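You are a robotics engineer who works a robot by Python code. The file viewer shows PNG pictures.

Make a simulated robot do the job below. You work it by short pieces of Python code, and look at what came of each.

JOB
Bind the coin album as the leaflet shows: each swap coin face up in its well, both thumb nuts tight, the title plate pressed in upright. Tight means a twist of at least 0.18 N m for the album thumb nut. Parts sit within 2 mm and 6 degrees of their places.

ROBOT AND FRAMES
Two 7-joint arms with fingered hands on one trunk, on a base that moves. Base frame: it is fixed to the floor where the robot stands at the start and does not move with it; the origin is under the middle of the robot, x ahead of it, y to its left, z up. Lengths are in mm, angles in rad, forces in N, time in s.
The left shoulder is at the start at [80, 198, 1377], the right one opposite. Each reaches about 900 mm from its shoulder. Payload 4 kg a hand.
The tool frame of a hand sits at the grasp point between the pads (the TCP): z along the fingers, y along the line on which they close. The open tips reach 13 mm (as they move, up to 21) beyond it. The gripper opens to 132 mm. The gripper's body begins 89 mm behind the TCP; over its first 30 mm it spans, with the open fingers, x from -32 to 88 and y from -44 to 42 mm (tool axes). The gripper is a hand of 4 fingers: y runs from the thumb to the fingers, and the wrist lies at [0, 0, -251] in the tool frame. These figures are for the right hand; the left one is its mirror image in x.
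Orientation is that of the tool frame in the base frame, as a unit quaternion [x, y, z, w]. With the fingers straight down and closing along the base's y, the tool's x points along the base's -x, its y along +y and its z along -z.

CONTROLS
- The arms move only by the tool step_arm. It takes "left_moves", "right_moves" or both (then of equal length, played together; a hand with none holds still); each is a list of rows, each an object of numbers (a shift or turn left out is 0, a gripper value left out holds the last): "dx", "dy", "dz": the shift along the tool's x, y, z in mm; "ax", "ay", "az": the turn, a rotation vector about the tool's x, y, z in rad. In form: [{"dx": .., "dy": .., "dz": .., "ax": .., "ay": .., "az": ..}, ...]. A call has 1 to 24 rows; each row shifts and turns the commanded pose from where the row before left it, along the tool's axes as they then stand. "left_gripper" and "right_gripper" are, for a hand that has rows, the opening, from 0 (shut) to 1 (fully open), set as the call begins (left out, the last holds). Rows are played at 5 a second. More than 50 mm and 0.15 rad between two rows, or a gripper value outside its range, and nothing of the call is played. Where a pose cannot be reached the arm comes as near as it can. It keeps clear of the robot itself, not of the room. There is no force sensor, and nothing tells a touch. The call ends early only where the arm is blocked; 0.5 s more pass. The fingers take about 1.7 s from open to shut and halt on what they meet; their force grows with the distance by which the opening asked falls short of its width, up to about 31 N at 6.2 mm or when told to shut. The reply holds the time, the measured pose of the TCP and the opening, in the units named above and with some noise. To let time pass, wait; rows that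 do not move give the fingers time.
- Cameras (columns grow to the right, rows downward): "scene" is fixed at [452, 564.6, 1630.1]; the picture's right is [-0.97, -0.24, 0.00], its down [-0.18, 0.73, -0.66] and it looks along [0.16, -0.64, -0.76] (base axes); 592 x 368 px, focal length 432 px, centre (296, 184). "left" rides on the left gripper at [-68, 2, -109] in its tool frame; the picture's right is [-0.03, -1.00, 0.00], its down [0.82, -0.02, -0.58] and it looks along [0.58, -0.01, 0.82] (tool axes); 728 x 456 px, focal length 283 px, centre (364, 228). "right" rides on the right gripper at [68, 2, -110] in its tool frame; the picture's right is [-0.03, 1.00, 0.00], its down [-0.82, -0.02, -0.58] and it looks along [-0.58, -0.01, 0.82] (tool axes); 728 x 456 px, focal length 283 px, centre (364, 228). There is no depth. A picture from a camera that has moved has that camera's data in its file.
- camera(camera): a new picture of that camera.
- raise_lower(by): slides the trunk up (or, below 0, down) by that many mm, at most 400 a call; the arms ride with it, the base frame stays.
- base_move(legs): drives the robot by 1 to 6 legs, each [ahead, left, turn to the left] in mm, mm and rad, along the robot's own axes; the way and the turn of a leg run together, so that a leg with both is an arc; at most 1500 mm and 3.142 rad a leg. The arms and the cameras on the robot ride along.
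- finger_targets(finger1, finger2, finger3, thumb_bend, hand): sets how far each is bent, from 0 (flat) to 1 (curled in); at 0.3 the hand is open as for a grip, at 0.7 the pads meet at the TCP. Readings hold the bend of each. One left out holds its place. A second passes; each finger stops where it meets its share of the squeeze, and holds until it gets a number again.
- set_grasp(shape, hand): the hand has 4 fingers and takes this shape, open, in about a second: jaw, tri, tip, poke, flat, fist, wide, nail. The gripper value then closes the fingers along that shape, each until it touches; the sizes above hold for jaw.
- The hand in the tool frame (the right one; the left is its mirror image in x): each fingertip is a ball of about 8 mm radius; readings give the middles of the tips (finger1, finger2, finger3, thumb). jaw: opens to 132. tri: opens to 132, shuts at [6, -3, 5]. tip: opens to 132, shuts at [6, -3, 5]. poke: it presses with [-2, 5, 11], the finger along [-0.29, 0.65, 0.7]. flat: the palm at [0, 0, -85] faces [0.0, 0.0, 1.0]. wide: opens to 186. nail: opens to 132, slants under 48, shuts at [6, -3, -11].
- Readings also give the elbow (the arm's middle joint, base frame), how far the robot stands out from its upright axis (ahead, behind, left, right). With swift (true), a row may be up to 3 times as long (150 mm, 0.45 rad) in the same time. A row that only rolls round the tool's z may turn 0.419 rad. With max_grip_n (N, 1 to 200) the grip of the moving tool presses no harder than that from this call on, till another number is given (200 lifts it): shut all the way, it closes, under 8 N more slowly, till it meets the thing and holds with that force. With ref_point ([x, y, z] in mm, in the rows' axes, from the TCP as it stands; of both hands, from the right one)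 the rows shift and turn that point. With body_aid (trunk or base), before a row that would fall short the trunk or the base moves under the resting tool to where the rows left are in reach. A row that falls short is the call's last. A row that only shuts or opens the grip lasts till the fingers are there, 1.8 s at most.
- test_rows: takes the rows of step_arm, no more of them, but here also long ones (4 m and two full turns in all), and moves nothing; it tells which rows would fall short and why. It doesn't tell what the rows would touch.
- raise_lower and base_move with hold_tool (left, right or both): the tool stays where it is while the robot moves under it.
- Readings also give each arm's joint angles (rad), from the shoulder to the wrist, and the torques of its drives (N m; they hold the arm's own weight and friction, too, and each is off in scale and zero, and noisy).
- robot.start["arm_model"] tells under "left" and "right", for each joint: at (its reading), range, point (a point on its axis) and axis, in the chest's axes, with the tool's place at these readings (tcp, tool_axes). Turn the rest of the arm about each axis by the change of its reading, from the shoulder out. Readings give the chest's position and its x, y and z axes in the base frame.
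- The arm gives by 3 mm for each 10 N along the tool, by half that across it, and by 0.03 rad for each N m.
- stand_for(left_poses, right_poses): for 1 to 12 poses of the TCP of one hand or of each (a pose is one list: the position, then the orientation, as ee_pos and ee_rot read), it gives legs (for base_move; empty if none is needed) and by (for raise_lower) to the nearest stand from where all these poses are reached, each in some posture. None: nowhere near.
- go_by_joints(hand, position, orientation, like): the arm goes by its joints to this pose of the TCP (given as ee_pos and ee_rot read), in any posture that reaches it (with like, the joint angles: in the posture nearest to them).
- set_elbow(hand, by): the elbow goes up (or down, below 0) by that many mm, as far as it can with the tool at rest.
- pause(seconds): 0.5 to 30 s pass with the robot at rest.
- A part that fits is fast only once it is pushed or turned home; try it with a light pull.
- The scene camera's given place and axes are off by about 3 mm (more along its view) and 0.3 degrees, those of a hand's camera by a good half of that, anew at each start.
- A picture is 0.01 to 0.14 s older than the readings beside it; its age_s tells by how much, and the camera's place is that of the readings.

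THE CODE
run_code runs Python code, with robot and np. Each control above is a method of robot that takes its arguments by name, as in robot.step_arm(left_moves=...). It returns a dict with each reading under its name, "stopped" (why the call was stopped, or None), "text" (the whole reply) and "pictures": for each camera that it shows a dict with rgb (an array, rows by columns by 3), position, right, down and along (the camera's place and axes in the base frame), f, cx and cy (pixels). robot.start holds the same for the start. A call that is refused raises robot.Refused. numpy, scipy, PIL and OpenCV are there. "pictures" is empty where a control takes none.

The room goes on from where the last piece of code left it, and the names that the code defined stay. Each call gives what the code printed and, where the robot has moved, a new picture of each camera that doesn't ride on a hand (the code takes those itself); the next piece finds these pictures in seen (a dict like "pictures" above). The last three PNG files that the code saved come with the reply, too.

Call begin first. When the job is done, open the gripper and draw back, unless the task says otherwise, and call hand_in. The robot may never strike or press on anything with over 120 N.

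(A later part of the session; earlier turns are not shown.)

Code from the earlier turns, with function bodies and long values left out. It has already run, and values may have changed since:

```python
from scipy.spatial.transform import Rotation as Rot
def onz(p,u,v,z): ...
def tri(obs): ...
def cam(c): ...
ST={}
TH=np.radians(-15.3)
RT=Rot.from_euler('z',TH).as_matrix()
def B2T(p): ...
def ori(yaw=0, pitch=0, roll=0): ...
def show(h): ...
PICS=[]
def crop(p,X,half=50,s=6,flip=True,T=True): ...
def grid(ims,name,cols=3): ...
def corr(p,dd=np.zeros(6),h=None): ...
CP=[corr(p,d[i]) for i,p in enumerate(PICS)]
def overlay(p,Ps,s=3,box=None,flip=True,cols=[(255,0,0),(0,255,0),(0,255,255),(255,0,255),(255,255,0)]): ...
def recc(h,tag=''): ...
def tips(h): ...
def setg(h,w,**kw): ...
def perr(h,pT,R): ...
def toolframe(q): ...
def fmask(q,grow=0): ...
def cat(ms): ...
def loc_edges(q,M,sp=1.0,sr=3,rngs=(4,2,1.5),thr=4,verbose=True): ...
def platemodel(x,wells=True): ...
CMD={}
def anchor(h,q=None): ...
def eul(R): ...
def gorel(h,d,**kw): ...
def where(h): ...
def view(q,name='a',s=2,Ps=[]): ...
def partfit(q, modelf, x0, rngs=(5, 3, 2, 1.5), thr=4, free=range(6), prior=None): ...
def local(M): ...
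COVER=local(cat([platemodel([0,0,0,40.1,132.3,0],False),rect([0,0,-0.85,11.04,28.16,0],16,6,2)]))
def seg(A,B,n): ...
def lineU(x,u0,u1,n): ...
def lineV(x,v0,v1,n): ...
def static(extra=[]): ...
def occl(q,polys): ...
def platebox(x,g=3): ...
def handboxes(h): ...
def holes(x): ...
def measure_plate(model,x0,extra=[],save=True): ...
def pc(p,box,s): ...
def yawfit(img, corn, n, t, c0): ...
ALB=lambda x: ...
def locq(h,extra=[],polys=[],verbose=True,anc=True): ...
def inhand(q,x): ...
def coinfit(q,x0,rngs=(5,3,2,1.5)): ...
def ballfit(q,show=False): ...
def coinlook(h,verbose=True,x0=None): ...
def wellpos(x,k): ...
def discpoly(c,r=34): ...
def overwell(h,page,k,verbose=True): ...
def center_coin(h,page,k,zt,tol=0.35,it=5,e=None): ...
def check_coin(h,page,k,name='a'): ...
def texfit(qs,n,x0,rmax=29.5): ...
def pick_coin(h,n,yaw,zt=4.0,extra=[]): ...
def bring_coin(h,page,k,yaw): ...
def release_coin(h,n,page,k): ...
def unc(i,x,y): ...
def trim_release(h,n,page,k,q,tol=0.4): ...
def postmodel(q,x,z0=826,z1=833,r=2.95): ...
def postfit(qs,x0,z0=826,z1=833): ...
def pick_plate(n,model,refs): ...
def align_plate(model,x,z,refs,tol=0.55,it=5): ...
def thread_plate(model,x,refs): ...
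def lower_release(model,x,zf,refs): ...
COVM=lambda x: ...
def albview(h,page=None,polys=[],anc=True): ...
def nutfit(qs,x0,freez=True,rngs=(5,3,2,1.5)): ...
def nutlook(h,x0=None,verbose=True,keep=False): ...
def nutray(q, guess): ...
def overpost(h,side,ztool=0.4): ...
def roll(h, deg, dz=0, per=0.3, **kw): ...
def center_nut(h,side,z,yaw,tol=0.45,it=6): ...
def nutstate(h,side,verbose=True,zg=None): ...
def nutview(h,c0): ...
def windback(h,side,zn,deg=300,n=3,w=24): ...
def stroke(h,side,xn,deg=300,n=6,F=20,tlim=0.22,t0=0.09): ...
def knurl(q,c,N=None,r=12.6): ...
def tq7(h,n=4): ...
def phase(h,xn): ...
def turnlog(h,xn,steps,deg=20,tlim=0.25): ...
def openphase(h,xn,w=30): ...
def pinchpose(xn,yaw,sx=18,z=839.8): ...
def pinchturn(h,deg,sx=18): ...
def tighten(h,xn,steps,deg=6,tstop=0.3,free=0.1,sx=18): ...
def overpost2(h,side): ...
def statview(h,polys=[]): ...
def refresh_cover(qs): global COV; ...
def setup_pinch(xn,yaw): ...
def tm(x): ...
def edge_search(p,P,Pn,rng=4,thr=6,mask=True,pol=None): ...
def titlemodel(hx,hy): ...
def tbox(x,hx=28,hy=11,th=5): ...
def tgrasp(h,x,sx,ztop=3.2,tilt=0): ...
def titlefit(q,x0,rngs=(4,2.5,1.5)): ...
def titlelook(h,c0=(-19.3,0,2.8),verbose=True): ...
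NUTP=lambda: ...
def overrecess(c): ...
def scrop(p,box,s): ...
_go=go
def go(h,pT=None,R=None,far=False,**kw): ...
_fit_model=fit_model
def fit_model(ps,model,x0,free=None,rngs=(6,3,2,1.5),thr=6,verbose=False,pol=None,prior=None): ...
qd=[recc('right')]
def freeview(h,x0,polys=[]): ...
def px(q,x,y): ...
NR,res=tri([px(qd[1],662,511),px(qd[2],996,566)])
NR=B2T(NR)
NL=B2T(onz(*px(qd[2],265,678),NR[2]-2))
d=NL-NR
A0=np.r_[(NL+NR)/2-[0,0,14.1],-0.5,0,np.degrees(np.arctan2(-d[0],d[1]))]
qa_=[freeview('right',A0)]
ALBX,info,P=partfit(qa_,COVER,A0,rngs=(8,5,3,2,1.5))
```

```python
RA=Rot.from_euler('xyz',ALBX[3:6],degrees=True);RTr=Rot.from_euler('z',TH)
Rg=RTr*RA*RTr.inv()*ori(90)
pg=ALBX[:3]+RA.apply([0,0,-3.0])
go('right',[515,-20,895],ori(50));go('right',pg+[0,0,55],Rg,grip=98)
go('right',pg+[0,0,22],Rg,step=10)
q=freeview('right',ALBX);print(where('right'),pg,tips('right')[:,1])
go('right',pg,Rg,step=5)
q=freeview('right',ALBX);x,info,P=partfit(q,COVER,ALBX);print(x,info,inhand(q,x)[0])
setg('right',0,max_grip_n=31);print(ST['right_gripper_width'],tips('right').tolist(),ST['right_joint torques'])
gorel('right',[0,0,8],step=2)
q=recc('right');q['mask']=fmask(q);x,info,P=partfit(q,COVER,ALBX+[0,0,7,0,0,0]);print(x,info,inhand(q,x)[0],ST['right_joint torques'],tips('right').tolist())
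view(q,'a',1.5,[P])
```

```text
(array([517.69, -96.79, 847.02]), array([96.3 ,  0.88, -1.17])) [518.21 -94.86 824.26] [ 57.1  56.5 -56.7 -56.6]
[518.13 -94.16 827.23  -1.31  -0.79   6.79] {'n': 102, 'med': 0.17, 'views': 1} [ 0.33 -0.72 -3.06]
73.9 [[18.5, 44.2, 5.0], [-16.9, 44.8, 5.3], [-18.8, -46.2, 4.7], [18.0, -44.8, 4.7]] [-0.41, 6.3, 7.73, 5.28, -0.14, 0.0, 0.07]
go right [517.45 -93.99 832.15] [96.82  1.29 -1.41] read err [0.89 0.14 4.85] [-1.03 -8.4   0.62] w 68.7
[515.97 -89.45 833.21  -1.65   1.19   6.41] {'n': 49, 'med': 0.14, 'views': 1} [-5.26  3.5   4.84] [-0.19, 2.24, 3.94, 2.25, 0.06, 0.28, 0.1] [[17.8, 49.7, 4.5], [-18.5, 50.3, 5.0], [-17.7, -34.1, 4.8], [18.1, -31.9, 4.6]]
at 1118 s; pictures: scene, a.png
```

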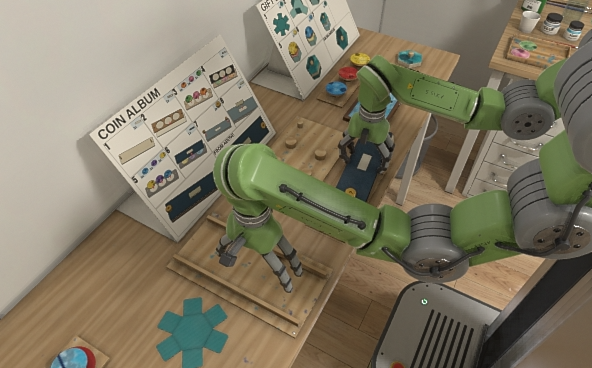

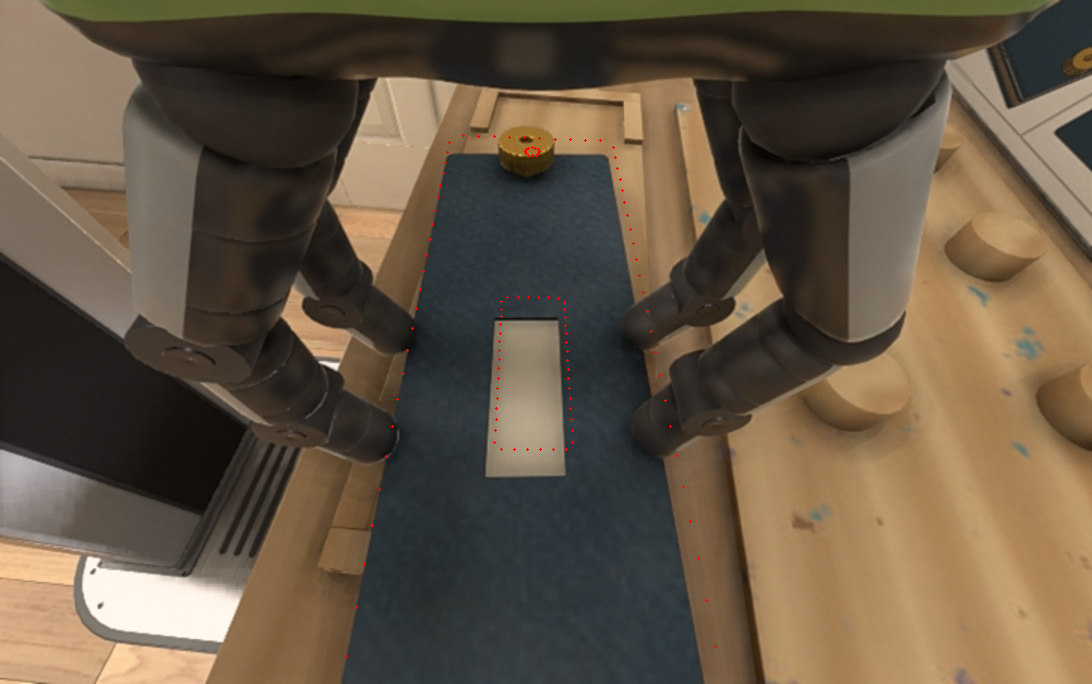

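```python
print(tips('right').tolist())
setg('right',104);print(ST['right_joint torques'],tips('right')[:,1]);show('right')
gorel('right',[0,0,15],step=8)
q=freeview('right',ALBX);x,info,P=partfit(q,COVER,ALBX,rngs=(8,5,3,2,1.5));print(x,info,where('right'))
go('left',[520,130,880],ori(90,0,-20));ql=freeview('left',x)
ALBX,info,P=partfit([q,ql],COVER,x);print(ALBX,info)
grid([overlay(q,[P],1.3),overlay(ql,[],5,(270,160,459,278))],'a',2)
```

```text
[[17.8, 49.7, 4.5], [-18.5, 50.3, 5.0], [-17.7, -34.1, 4.8], [18.1, -31.9, 4.6]]
[-0.09, 7.59, 10.01, 7.18, -0.14, -0.04, 0.12] [ 60.3  60.  -59.2 -60.1]
right T [517.6 -93.8 831.7] yaw,pitch,roll [96.85, 1.27, -1.4] w 103.7 q [-0.309, -0.29, 0.705, 1.374, 2.321, 2.217, -0.604] t 1122.0
[515.21 -99.31 835.5   -3.96  -2.37   4.97] {'n': 51, 'med': 0.33, 'views': 1} (array([517.51, -94.57, 847.01]), array([96.84,  1.37, -1.42]))
[514.11 -99.17 837.27  -0.61  -7.66   6.65] {'n': 133, 'med': 0.33, 'views': 2}
at 1125 s; pictures: scene, a.png
```

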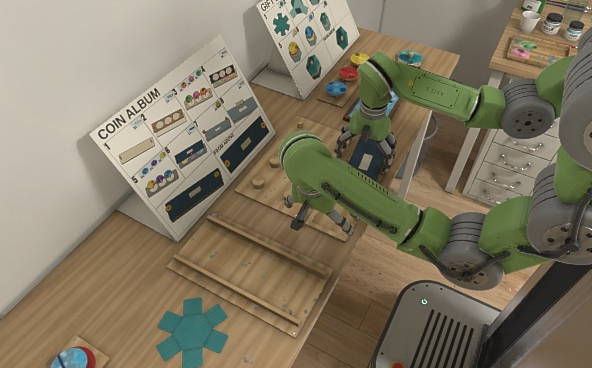

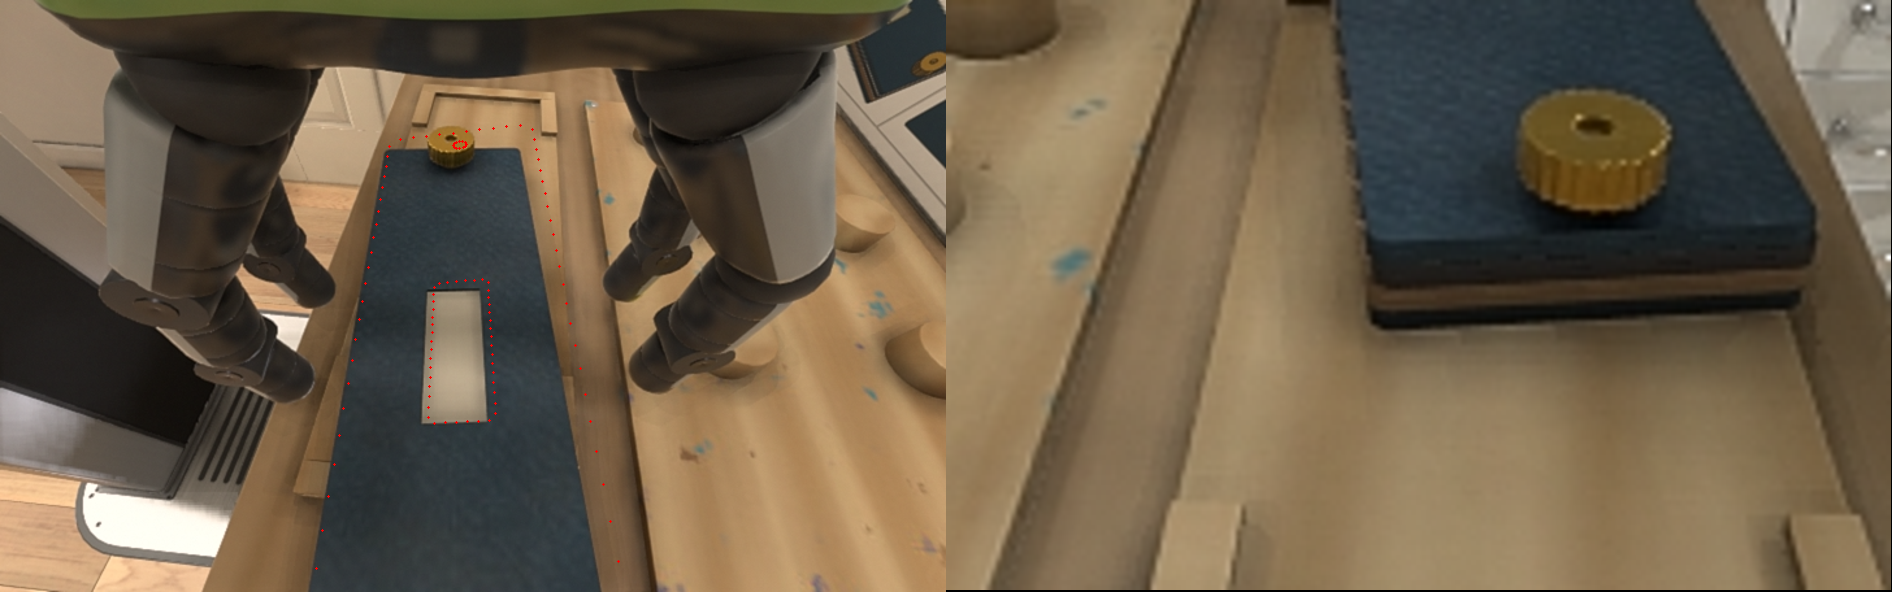

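```python
def albfit(qs,x0):
    best=None
    for du in (-6,-3,0,3):
        for dv in (-3,0,3):
            try: x,info,P=partfit(qs,COVER,np.array(x0)+[du,dv,0,0,0,0],rngs=(4,3,2,1.5),prior=[3,3,1,0.7,0.7,1])
            except AssertionError: continue
            s=info['n']/(0.2+info['med'])
            if best is None or s>best[0]: best=(s,x,info,P)
    return best[1:]
A1=np.array([518.14,-94.79,827.25,-1.43,-1.05,6.8])
ALBX,info,P=albfit([q,ql],A1);print(ALBX,info)
print(postfit.__name__,[ (s['clock'],s['right_joint torques']) for s in [p['st'] for p in PICS[-6:]]])
grid([overlay(q,[P],1.3),overlay(ql,[P],1.3)],'a',2)
```

```text
[511.02 -97.03 827.15  -1.31  -0.34   7.26] {'n': 228, 'med': 0.17, 'views': 2}
postfit [(1107.6, [0.07, 10.83, 10.25, 6.95, -0.1, 0.08, 0.11]), (1112.7, [0.04, 7.92, 10.27, 7.08, -0.12, 0.0, 0.1]), (1114.4, [0.05, 7.75, 9.89, 6.92, -0.17, -0.02, 0.09]), (1117.9, [-0.19, 2.24, 3.94, 2.25, 0.06, 0.28, 0.1]), (1123.4, [-0.06, 7.95, 9.98, 6.89, -0.16, -0.02, 0.11]), (1125.5, [-0.05, 7.83, 9.89, 7.0, -0.14, -0.03, 0.11])]
at 1125 s; pictures: a.png
```

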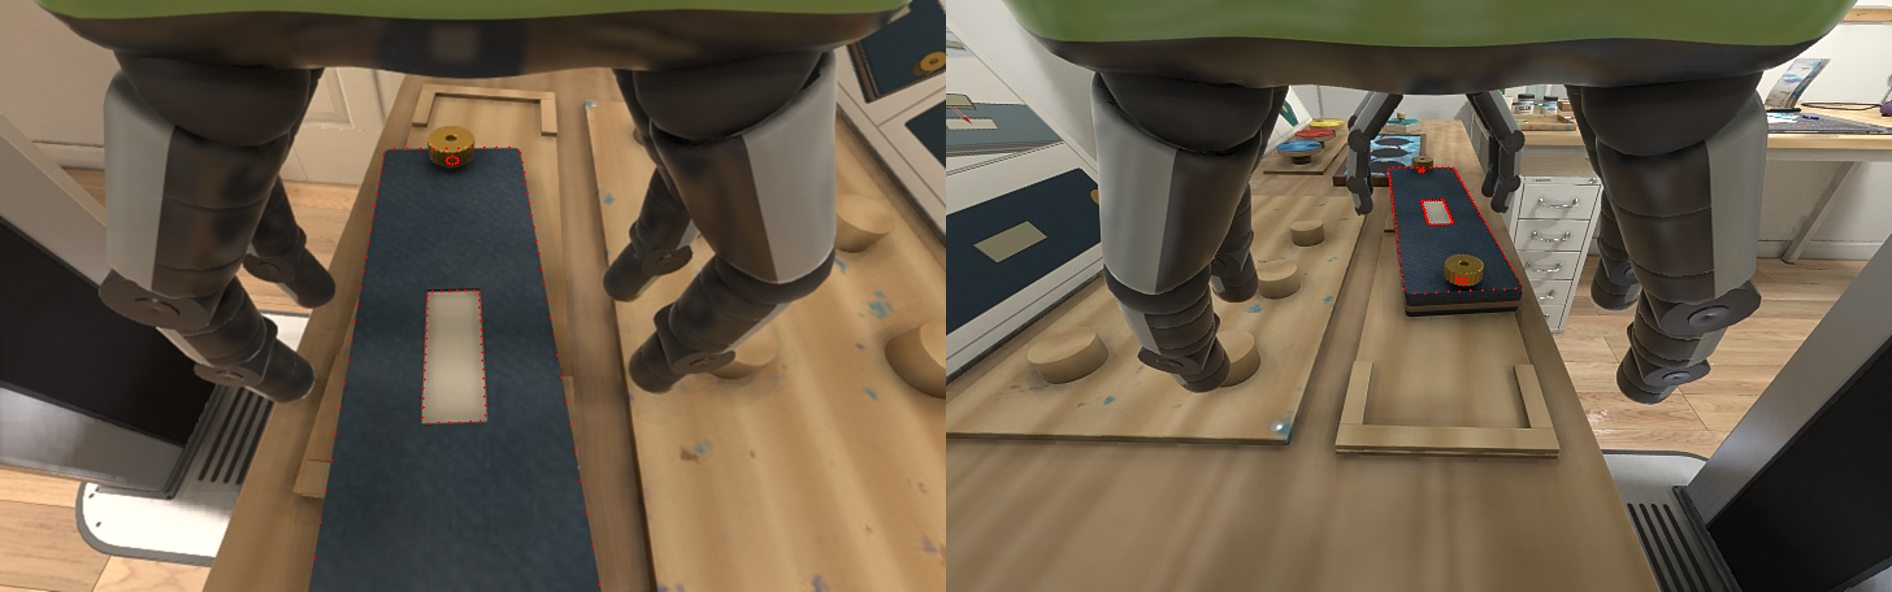

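```python
RA=Rot.from_euler('xyz',ALBX[3:6],degrees=True);Rg=RTr*RA*RTr.inv()*ori(90)
pg=ALBX[:3]+RA.apply([0,3,-3.3])
go('right',pg+[0,0,22],Rg,grip=96);q=freeview('right',ALBX)
go('right',pg,Rg,step=5)
def albhand(c0):
    q=recc('right');PICS.pop();CP.pop();q['mask']=fmask(q);pt,Rt=toolframe(q)
    Rm=RT.T@Rt@c0[1];x0=np.r_[B2T(pt+Rt@c0[0]),Rot.from_matrix(Rm).as_euler('xyz',degrees=True)]
    x,info,P=partfit(q,COVER,x0,prior=[3,3,3,2,2,2]);c,R=inhand(q,x)
    print('in hand',c,'world',x,info['n'],info['med'],'tq',ST['right_joint torques'][1:4],'tips y',tips('right')[:,1],'z',tips('right')[:,2])
    return (c,R),x,q
q=freeview('right',ALBX);ch=inhand(q,ALBX);ch,x,q=albhand(ch);z0=ch[0][2]
setg('right',0,max_grip_n=14);ch,x,q=albhand(ch)
ims=[crop(corr(dict(cam('left'),h='left')),pg,55,5)]
for k in range(6):
    gorel('right',[0,0,1.5]);ch,x,q=albhand(ch)
    if ch[0][2]>z0+3: break
ims.append(crop(corr(dict(cam('left'),h='left')),pg,55,5));grid(ims,'a',2)
```

```text
in hand [ 2.14  0.02 -3.59] world [510.29 -97.57 828.08  -1.32  -0.71   7.22] 108 0.18 tq [7.77, 9.81, 6.84] tips y [ 56.3  56.3 -56.3 -56.3] z [5.4 4.7 4.7 5.2]
in hand [ 2.01 -0.14 -0.35] world [510.2  -97.45 826.16  -1.38  -0.44   7.15] 100 0.19 tq [5.32, 6.96, 4.81] tips y [ 45.   45.5 -44.5 -44.5] z [5.2 5.  4.9 5. ]
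in hand [2.15 2.64 0.58] world [509.87 -96.86 826.9   -1.36   0.55   6.58] 98 0.2 tq [3.93, 6.55, 4.71] tips y [ 49.9  49.2 -42.8 -41.9] z [5.5 5.1 5.1 5.2]
at 1133 s; pictures: scene, a.png
```

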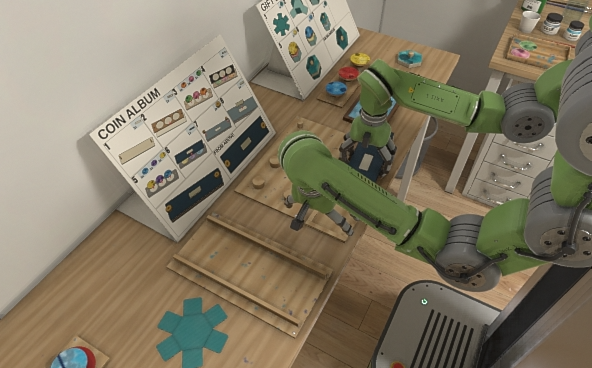

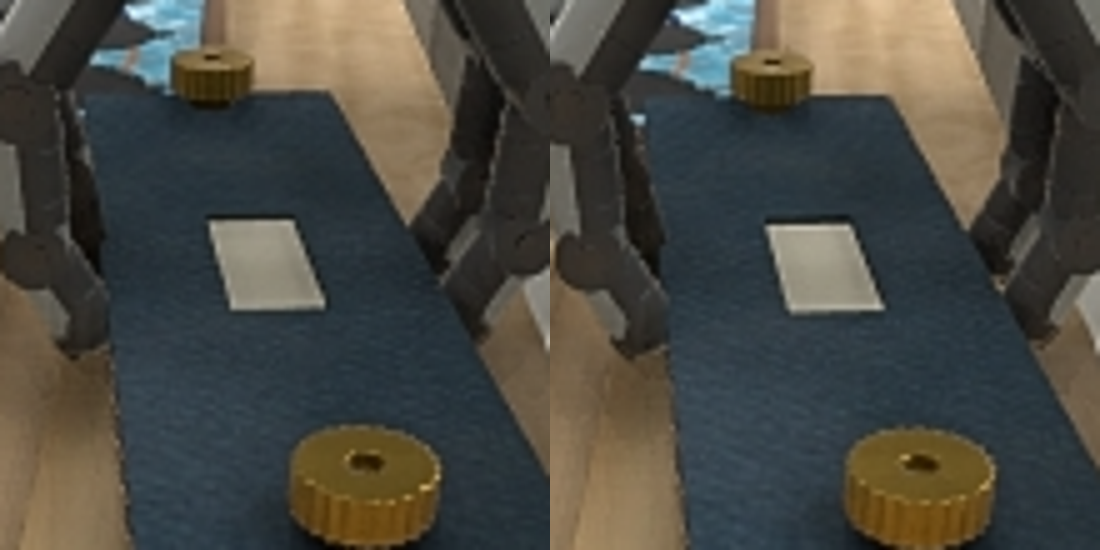

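```python
for k in range(5):
    gorel('right',[0,0,1.5]);ch,x,q=albhand(ch)
    if ch[0][2]>2.6: break
ql=corr(dict(cam('left'),h='left'))
grid([crop(ql,pg,40,10),overlay(q,[],3.2,(239,90,489,340))],'a',2)
```

```text
go right [510.76 -94.36 826.64] [97.32  0.55 -1.21] read err [1.01 0.99 9.46] [-3.32 -5.36  1.99] w 34.0
in hand [ 5.56  0.37 -2.22] world [511.97 -99.37 835.31  -0.62   9.53   6.65] 45 0.18 tq [2.86, 4.21, 2.39] tips y [ 8.   6.6 -4.8 -3.7] z [-1.3 -1.2 -0.8 -1.8]
go right [510.76 -94.36 828.14] [97.32  0.55 -1.21] read err [2.77 1.78 9.36] [ -2.2  -10.96  -2.27] w 0.0
in hand [ 6.22  1.01 -2.98] world [513.73 -99.04 842.93  -1.35   7.6    7.09] 32 0.23 tq [-0.77, 1.1, 0.22] tips y [ 5.4  5.9 -5.3 -5.2] z [5.1 4.6 5.7 4.9]
go right [510.76 -94.36 829.64] [97.32  0.55 -1.21] read err [1.92 0.72 8.46] [-0.52 -4.86 -3.64] w 0.0
in hand [ 6.53  3.08 -1.49] world [ 509.28 -101.05  840.75    0.04    3.78    7.36] 33 0.13 tq [3.74, 3.63, 1.79] tips y [ 5.6  5.2 -3.2 -3. ] z [2.6 4.8 2.8 5. ]
go right [510.76 -94.36 831.14] [97.32  0.55 -1.21] read err [1.16 1.97 8.46] [ 2.25 -4.33 -5.14] w 0.0
in hand [ 6.49  3.7  -1.3 ] world [ 510.41 -100.66  840.85   -0.      2.26    7.56] 31 0.07 tq [2.14, 3.89, 1.96] tips y [ 5.6  5.2 -3.4 -3. ] z [2.6 4.8 2.9 5. ]
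go right [510.76 -94.36 832.64] [97.32  0.55 -1.21] read err [2.75 0.33 5.76] [ 3.36 -2.66 -5.16] w 0.0
in hand [ 7.1   4.71 -0.64] world [ 506.48 -101.67  839.62    0.1    -0.1     7.9 ] 32 0.12 tq [2.83, 4.81, 3.04] tips y [ 3.6  4.2 -2.9 -3. ] z [1.8 5.7 2.8 5. ]
at 1139 s; pictures: scene, a.png
```

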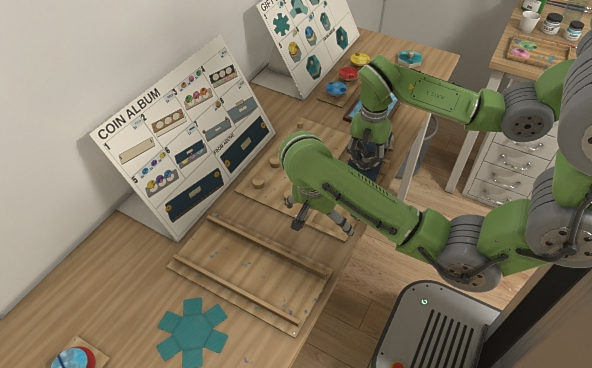

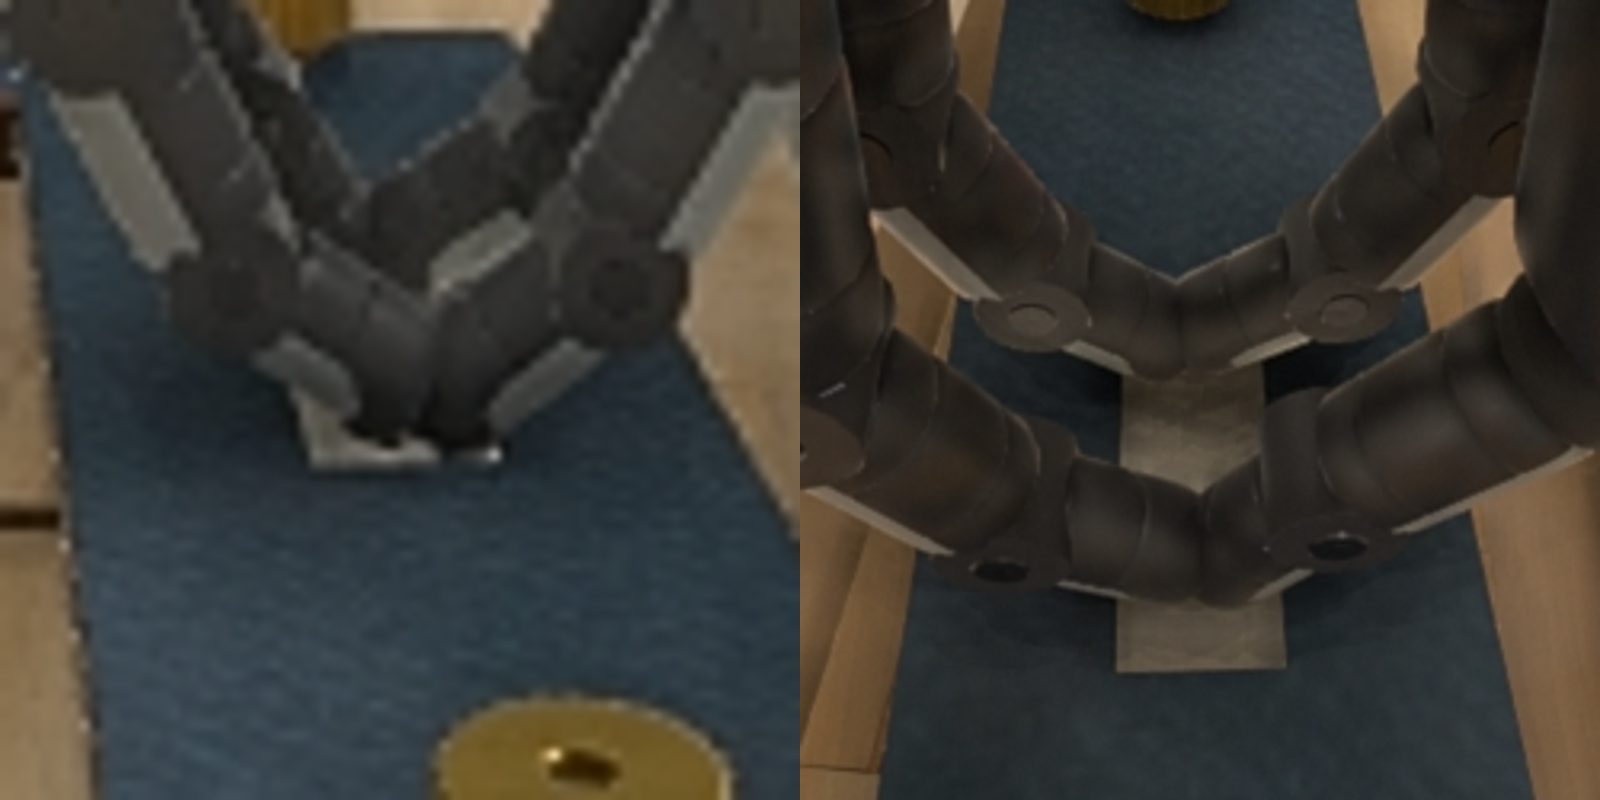

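```python
gorel('right',[0,0,32],step=5)
go('right',[515,-130,885],ori(90),grip=132)
q=freeview('right',ALBX);ql=freeview('left',ALBX)
go('right',[520,-150,890],ori(0));q2=freeview('right',ALBX)
ALBX,info,P=albfit([q,ql,q2],ALBX);print(ALBX,info)
def nutsof(x):
    R=Rot.from_euler('xyz',x[3:6],degrees=True).as_matrix();return R@[0,120.8,14.1]+x[:3],R@[0,-119.8,14.1]+x[:3]
for c_ in nutsof(ALBX): print(c_,nutfit([q,ql,q2],c_,rngs=(4,3,2,1.5)))
grid([overlay(q,[P],1.3),overlay(q2,[P],1.3)],'a',2)
```

```text
[512.42 -97.14 827.63  -1.46  -0.29   7.28] {'n': 319, 'med': 0.22, 'views': 3}
[497.03  23.   838.65] (array([497.03,  23.  , 838.65]), {'n': 0, 'med': 9})
[ 527.47 -215.59  844.78] (array([ 527.47, -215.59,  844.78]), {'n': 0, 'med': 9})
at 1146 s; pictures: scene, a.png
```

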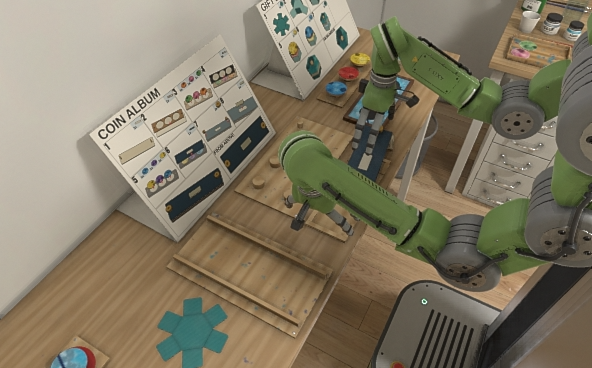

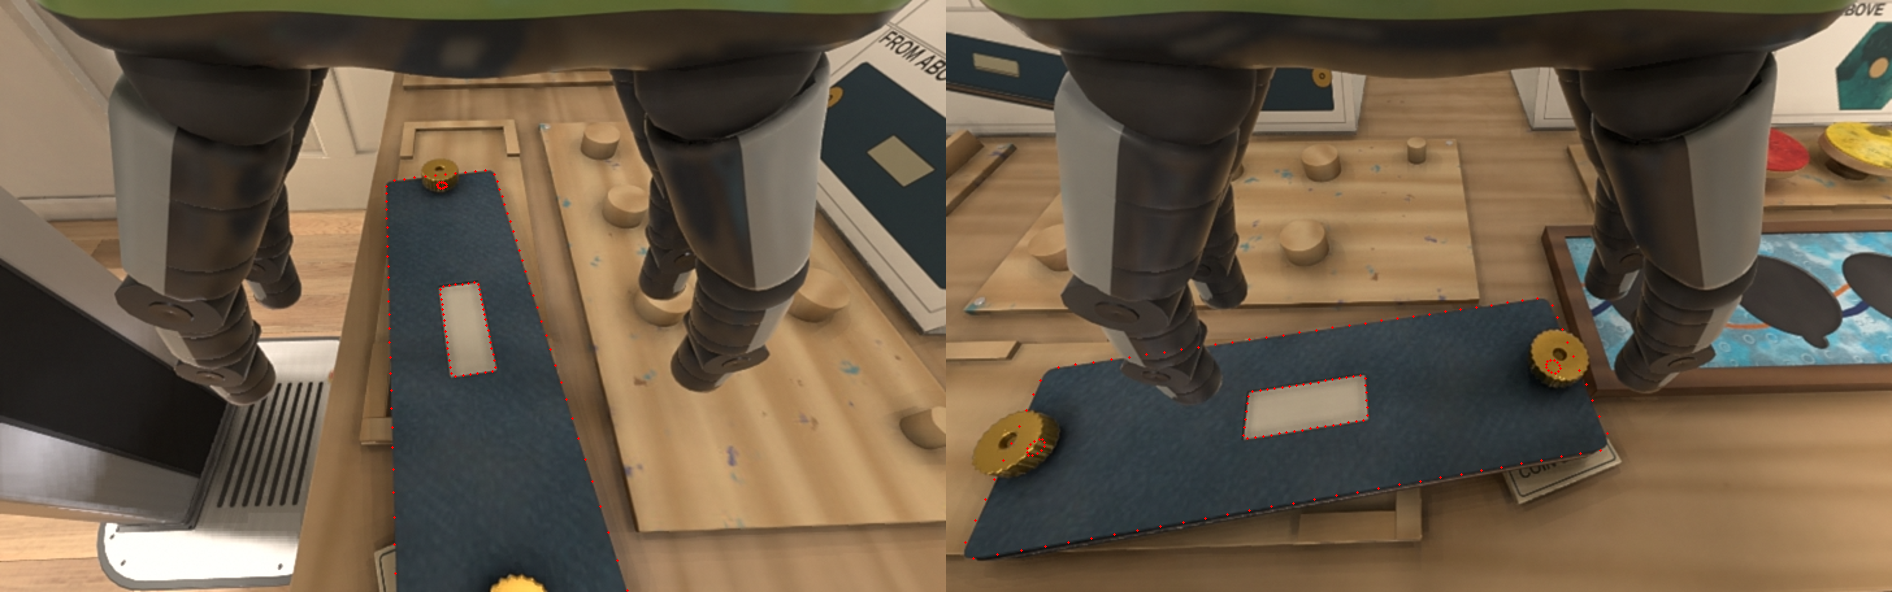

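```python
def albmeas(x0,hs=('left','right'),wide=True):
    qs=[freeview(h,x0,handboxes('right' if h=='left' else 'left')) for h in hs]
    best=None
    for du,dy in ([(0,0),(2,0),(-2,0),(0,1),(0,-1),(2,1),(-2,-1),(2,-1),(-2,1)] if wide else [(0,0)]):
        try: x,info,P=partfit(qs,COVER,np.array(x0)+[du,0,0,0,0,dy],rngs=(4,3,2,1.5),prior=[3,3,1,0.7,0.7,1])
        except AssertionError: continue
        s=info['n']/(0.2+info['med'])
        if best is None or s>best[0]: best=(s,x,info,P)
    _,x,info,P=best;a,b=nutsof(x);print('album',x,info,'L',a,'R',b);return x,qs,P
nL,nR=nutsof(ALBX)
go('left',[515,110,878],ori(90,0,-10))
go('right',[nR[0],nR[1],875],ori(0),grip=24,max_grip_n=20);q=freeview('right',ALBX)
go('right',[nR[0],nR[1],nR[2]+1.0],ori(0),step=6)
q=freeview('right',ALBX);q['mask']=fmask(q,-2.5);xn_,info=nutfit([q],nR,freez=False);print(xn_,where('right'))
setg('right',0,max_grip_n=20);print(ST['right_joint torques'])
x=ALBX.copy()
for k in range(2):
    gorel('right',[-5.5,0,-0.3],step=1.5);print(ST['right_joint torques'],tips('right')[:,1])
    x,qs,P=albmeas(x+[-1.8,0,0,0,0,-1.7]);print(where('right'))
grid([overlay(q,[P],1.3) for q in qs],'a',2)
```

```text
[ 527.08 -215.66  844.78] (array([ 525.11, -215.93,  845.01]), array([ 0.15, -0.09,  0.06]))
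[0.12, 8.43, 9.12, 7.2, 0.0, 0.08, 0.16]
[-0.32, 8.28, 8.97, 6.63, 0.06, 0.35, 0.08] [ 5.8  4.1 -6.2 -5. ]
album [509.89 -96.59 826.66  -1.19  -0.14   4.91] {'n': 129, 'med': 0.18, 'views': 1} L [499.5   24.03 838.25] R [ 520.08 -215.64  843.24]
(array([ 520.42, -214.63,  845.96]), array([ 0.3 , -0.12,  0.09]))
[0.0, 7.28, 8.33, 6.21, -0.26, 0.13, 0.03] [ 4.1  4.1 -6.2 -3. ]
album [509.93 -97.34 826.43  -1.27  -0.     2.38] {'n': 123, 'med': 0.17, 'views': 1} L [504.89  23.64 837.85] R [ 514.89 -216.69  843.19]
(array([ 513.64, -216.16,  845.05]), array([ 0.21, -0.13,  0.09]))
at 1157 s; pictures: scene, a.png
```

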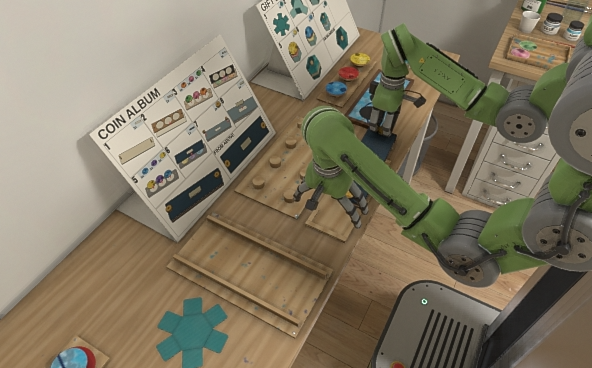

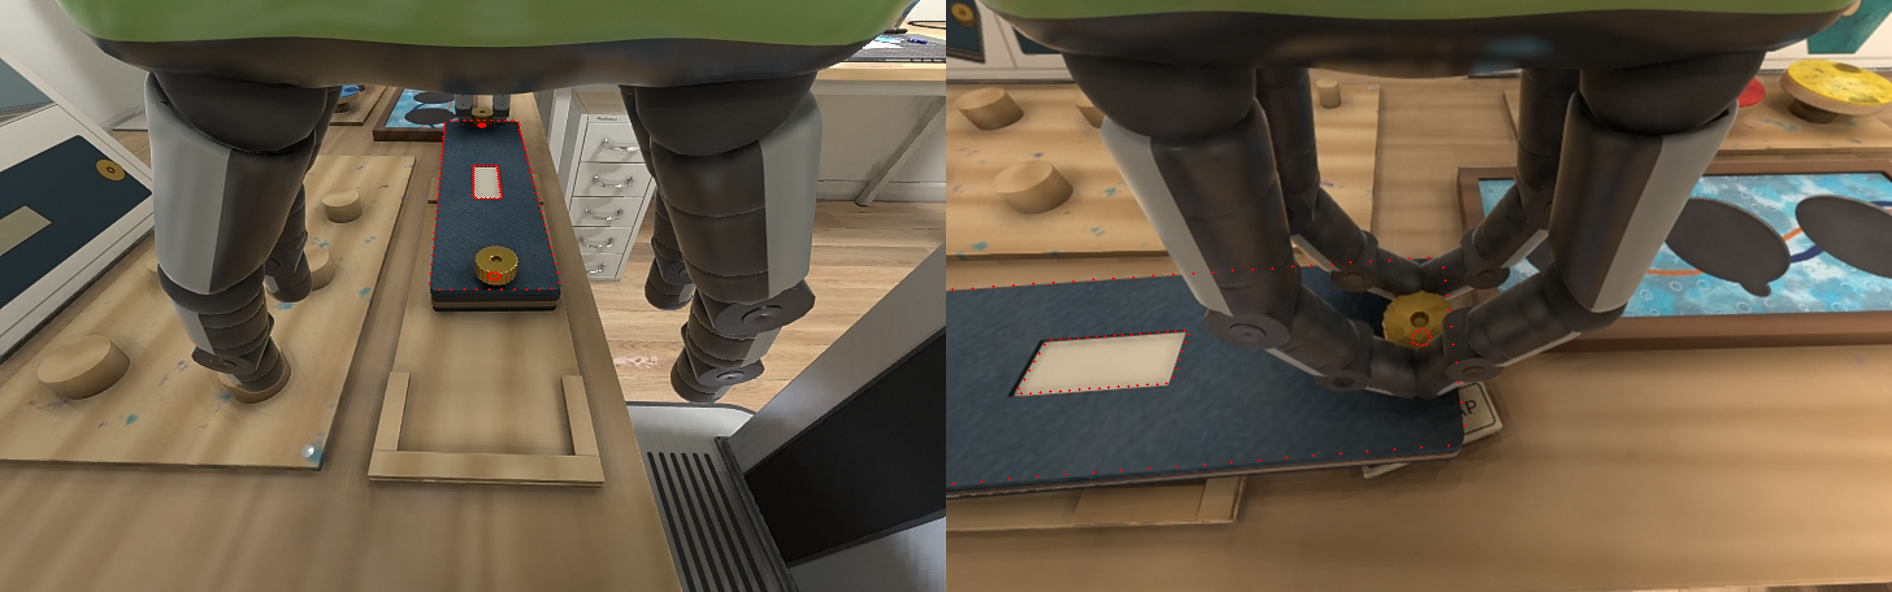

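```python
import inspect
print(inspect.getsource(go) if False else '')
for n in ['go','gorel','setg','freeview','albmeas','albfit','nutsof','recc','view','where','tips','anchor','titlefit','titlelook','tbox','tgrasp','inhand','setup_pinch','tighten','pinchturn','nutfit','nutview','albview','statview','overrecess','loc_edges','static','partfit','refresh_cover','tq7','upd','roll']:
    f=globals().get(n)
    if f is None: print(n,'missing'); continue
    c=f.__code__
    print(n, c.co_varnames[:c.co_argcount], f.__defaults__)
print(where('right'), where('left'))
print(CMD)
```

```text
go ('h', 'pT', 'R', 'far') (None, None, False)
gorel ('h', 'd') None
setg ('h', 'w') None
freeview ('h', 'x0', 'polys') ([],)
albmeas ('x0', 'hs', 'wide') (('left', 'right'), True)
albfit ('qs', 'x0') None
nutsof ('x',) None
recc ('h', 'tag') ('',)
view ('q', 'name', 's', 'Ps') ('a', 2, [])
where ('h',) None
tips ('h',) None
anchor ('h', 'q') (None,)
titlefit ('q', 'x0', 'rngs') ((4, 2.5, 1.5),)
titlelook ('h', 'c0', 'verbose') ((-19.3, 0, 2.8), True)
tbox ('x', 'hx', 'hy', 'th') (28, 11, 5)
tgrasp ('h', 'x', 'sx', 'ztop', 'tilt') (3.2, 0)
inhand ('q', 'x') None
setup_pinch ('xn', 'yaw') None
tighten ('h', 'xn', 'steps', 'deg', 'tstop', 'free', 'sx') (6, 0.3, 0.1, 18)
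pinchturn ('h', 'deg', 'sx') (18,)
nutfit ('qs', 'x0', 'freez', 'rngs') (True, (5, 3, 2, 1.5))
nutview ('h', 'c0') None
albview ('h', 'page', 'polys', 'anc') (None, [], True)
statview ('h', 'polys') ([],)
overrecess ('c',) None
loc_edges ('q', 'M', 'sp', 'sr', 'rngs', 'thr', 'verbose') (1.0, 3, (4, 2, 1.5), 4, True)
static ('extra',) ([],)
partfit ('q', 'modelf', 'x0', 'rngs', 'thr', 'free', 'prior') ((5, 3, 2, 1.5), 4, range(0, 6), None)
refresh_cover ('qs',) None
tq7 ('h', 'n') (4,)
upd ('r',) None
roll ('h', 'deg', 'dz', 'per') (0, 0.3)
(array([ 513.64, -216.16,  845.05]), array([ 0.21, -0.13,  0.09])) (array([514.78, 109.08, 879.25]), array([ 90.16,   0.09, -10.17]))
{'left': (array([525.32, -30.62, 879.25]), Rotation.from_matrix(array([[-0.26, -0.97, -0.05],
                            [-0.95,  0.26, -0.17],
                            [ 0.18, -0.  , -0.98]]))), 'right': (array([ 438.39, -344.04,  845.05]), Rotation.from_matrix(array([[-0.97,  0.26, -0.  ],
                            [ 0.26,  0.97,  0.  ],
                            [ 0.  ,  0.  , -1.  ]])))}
at 1157 s; pictures: none, as the robot has not moved
```

```python
ql=recc('left'); qr=recc('right')
view(ql,'l',2); view(qr,'r',2)
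r=robot.camera(camera='scene')
from PIL import Image
Image.fromarray(r['pictures']['scene']['rgb']).resize((1184,736),Image.LANCZOS).save('sc.png')
print(x)
```

```text
[509.93 -97.34 826.43  -1.27  -0.     2.38]
at 1158 s; pictures: scene, l.png, r.png, sc.png
```

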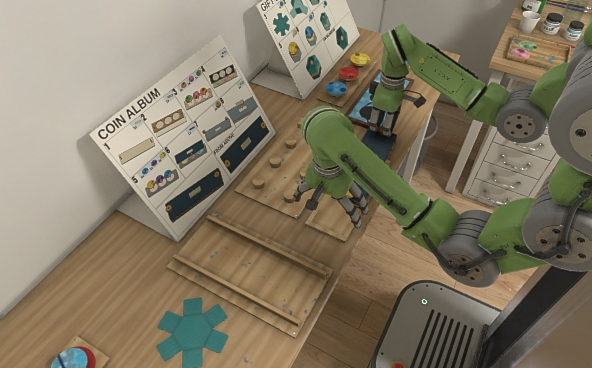

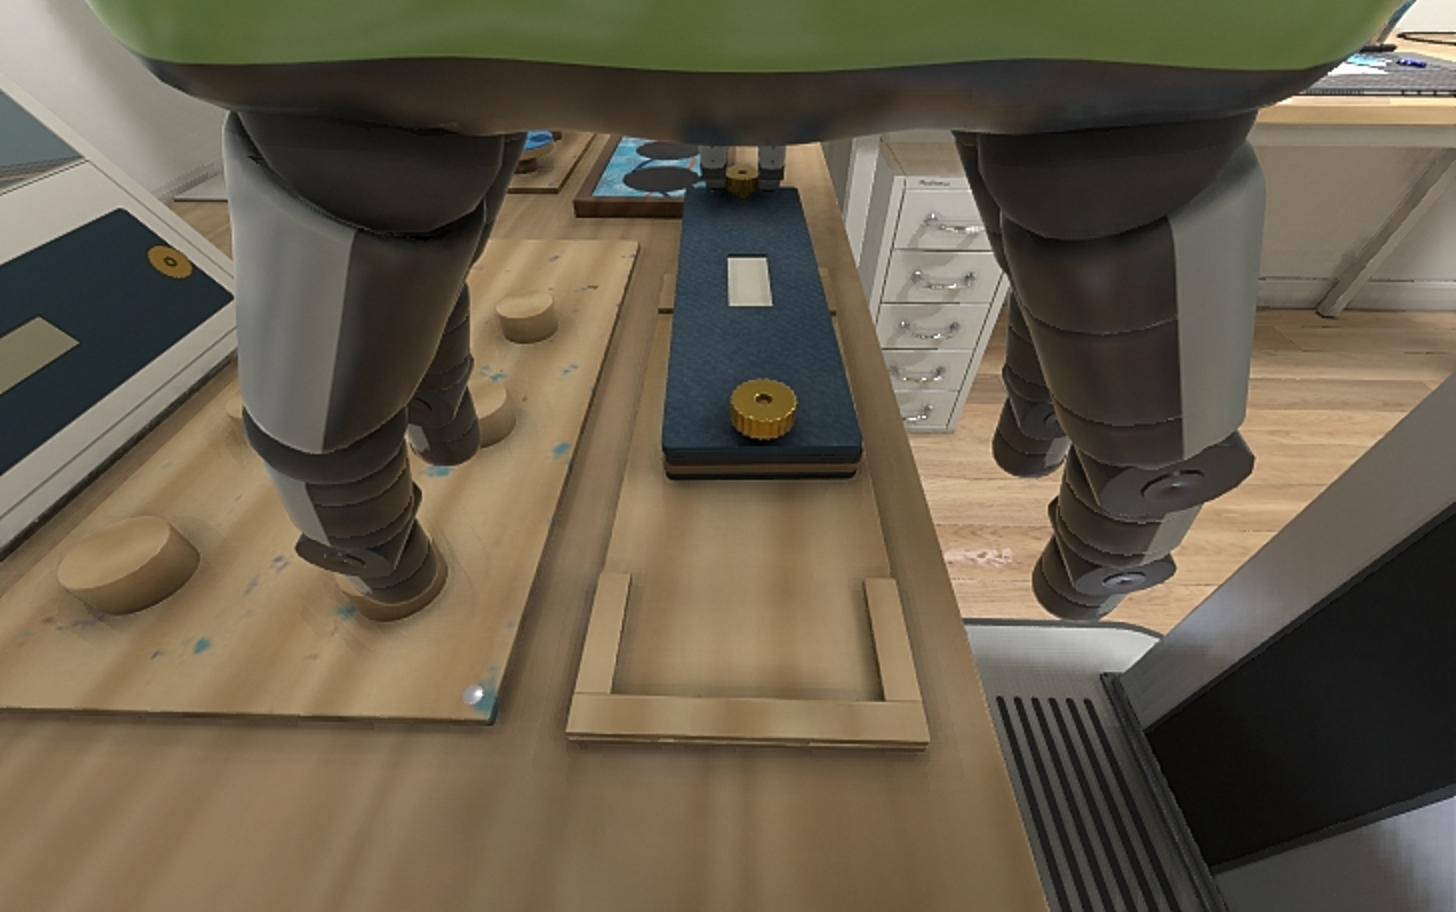

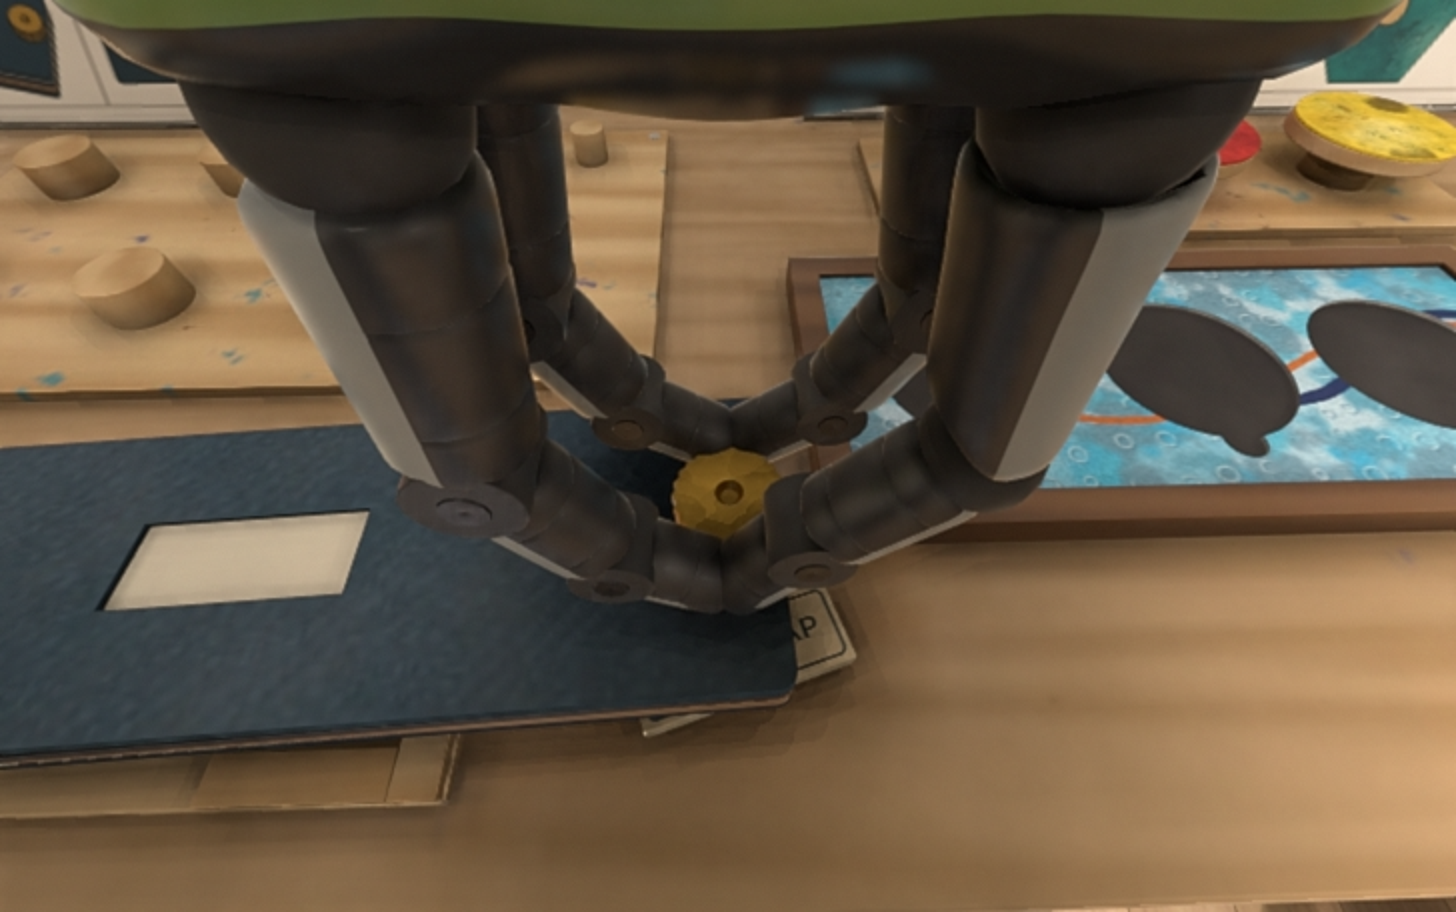

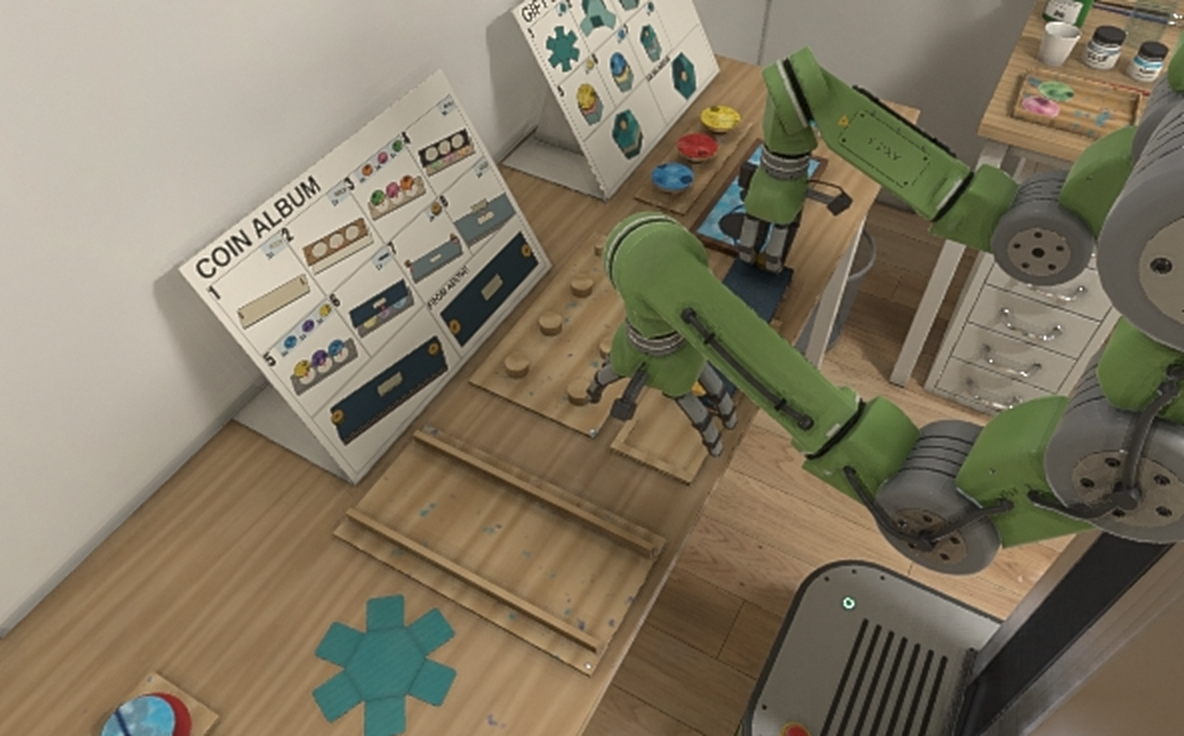

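```python
for d in [-2.2,-2.2]:
    gorel('right',[d,0,0],step=1.5)
    xx,qs,P=albmeas(x,hs=('left',))
    print(np.round(xx,2), np.round(nutsof(xx),1), where('right'))
    assert np.abs(xx-x)[:3].max()<8 and abs(xx[5]-x[5])<4
    x=xx
view(qs[0],'l',2,[P] if not isinstance(P,list) else P)
```

```text
album [509.84 -96.47 826.38  -1.08  -0.12   1.41] {'n': 125, 'med': 0.19, 'views': 1} L [506.84  24.54 838.19] R [ 512.75 -215.95  842.74]
[509.84 -96.47 826.38  -1.08  -0.12   1.41] [[ 506.8   24.5  838.2]
 [ 512.8 -215.9  842.7]] (array([ 511.44, -216.16,  845.05]), array([ 0.21, -0.13,  0.09]))
album [509.86 -95.94 826.43  -1.1   -0.04   0.04] {'n': 127, 'med': 0.18, 'views': 1} L [509.76  25.11 838.2 ] R [ 509.94 -215.45  842.83]
[509.86 -95.94 826.43  -1.1   -0.04   0.04] [[ 509.8   25.1  838.2]
 [ 509.9 -215.4  842.8]] (array([ 509.24, -216.16,  845.05]), array([ 0.21, -0.13,  0.09]))
at 1161 s; pictures: scene, l.png
```

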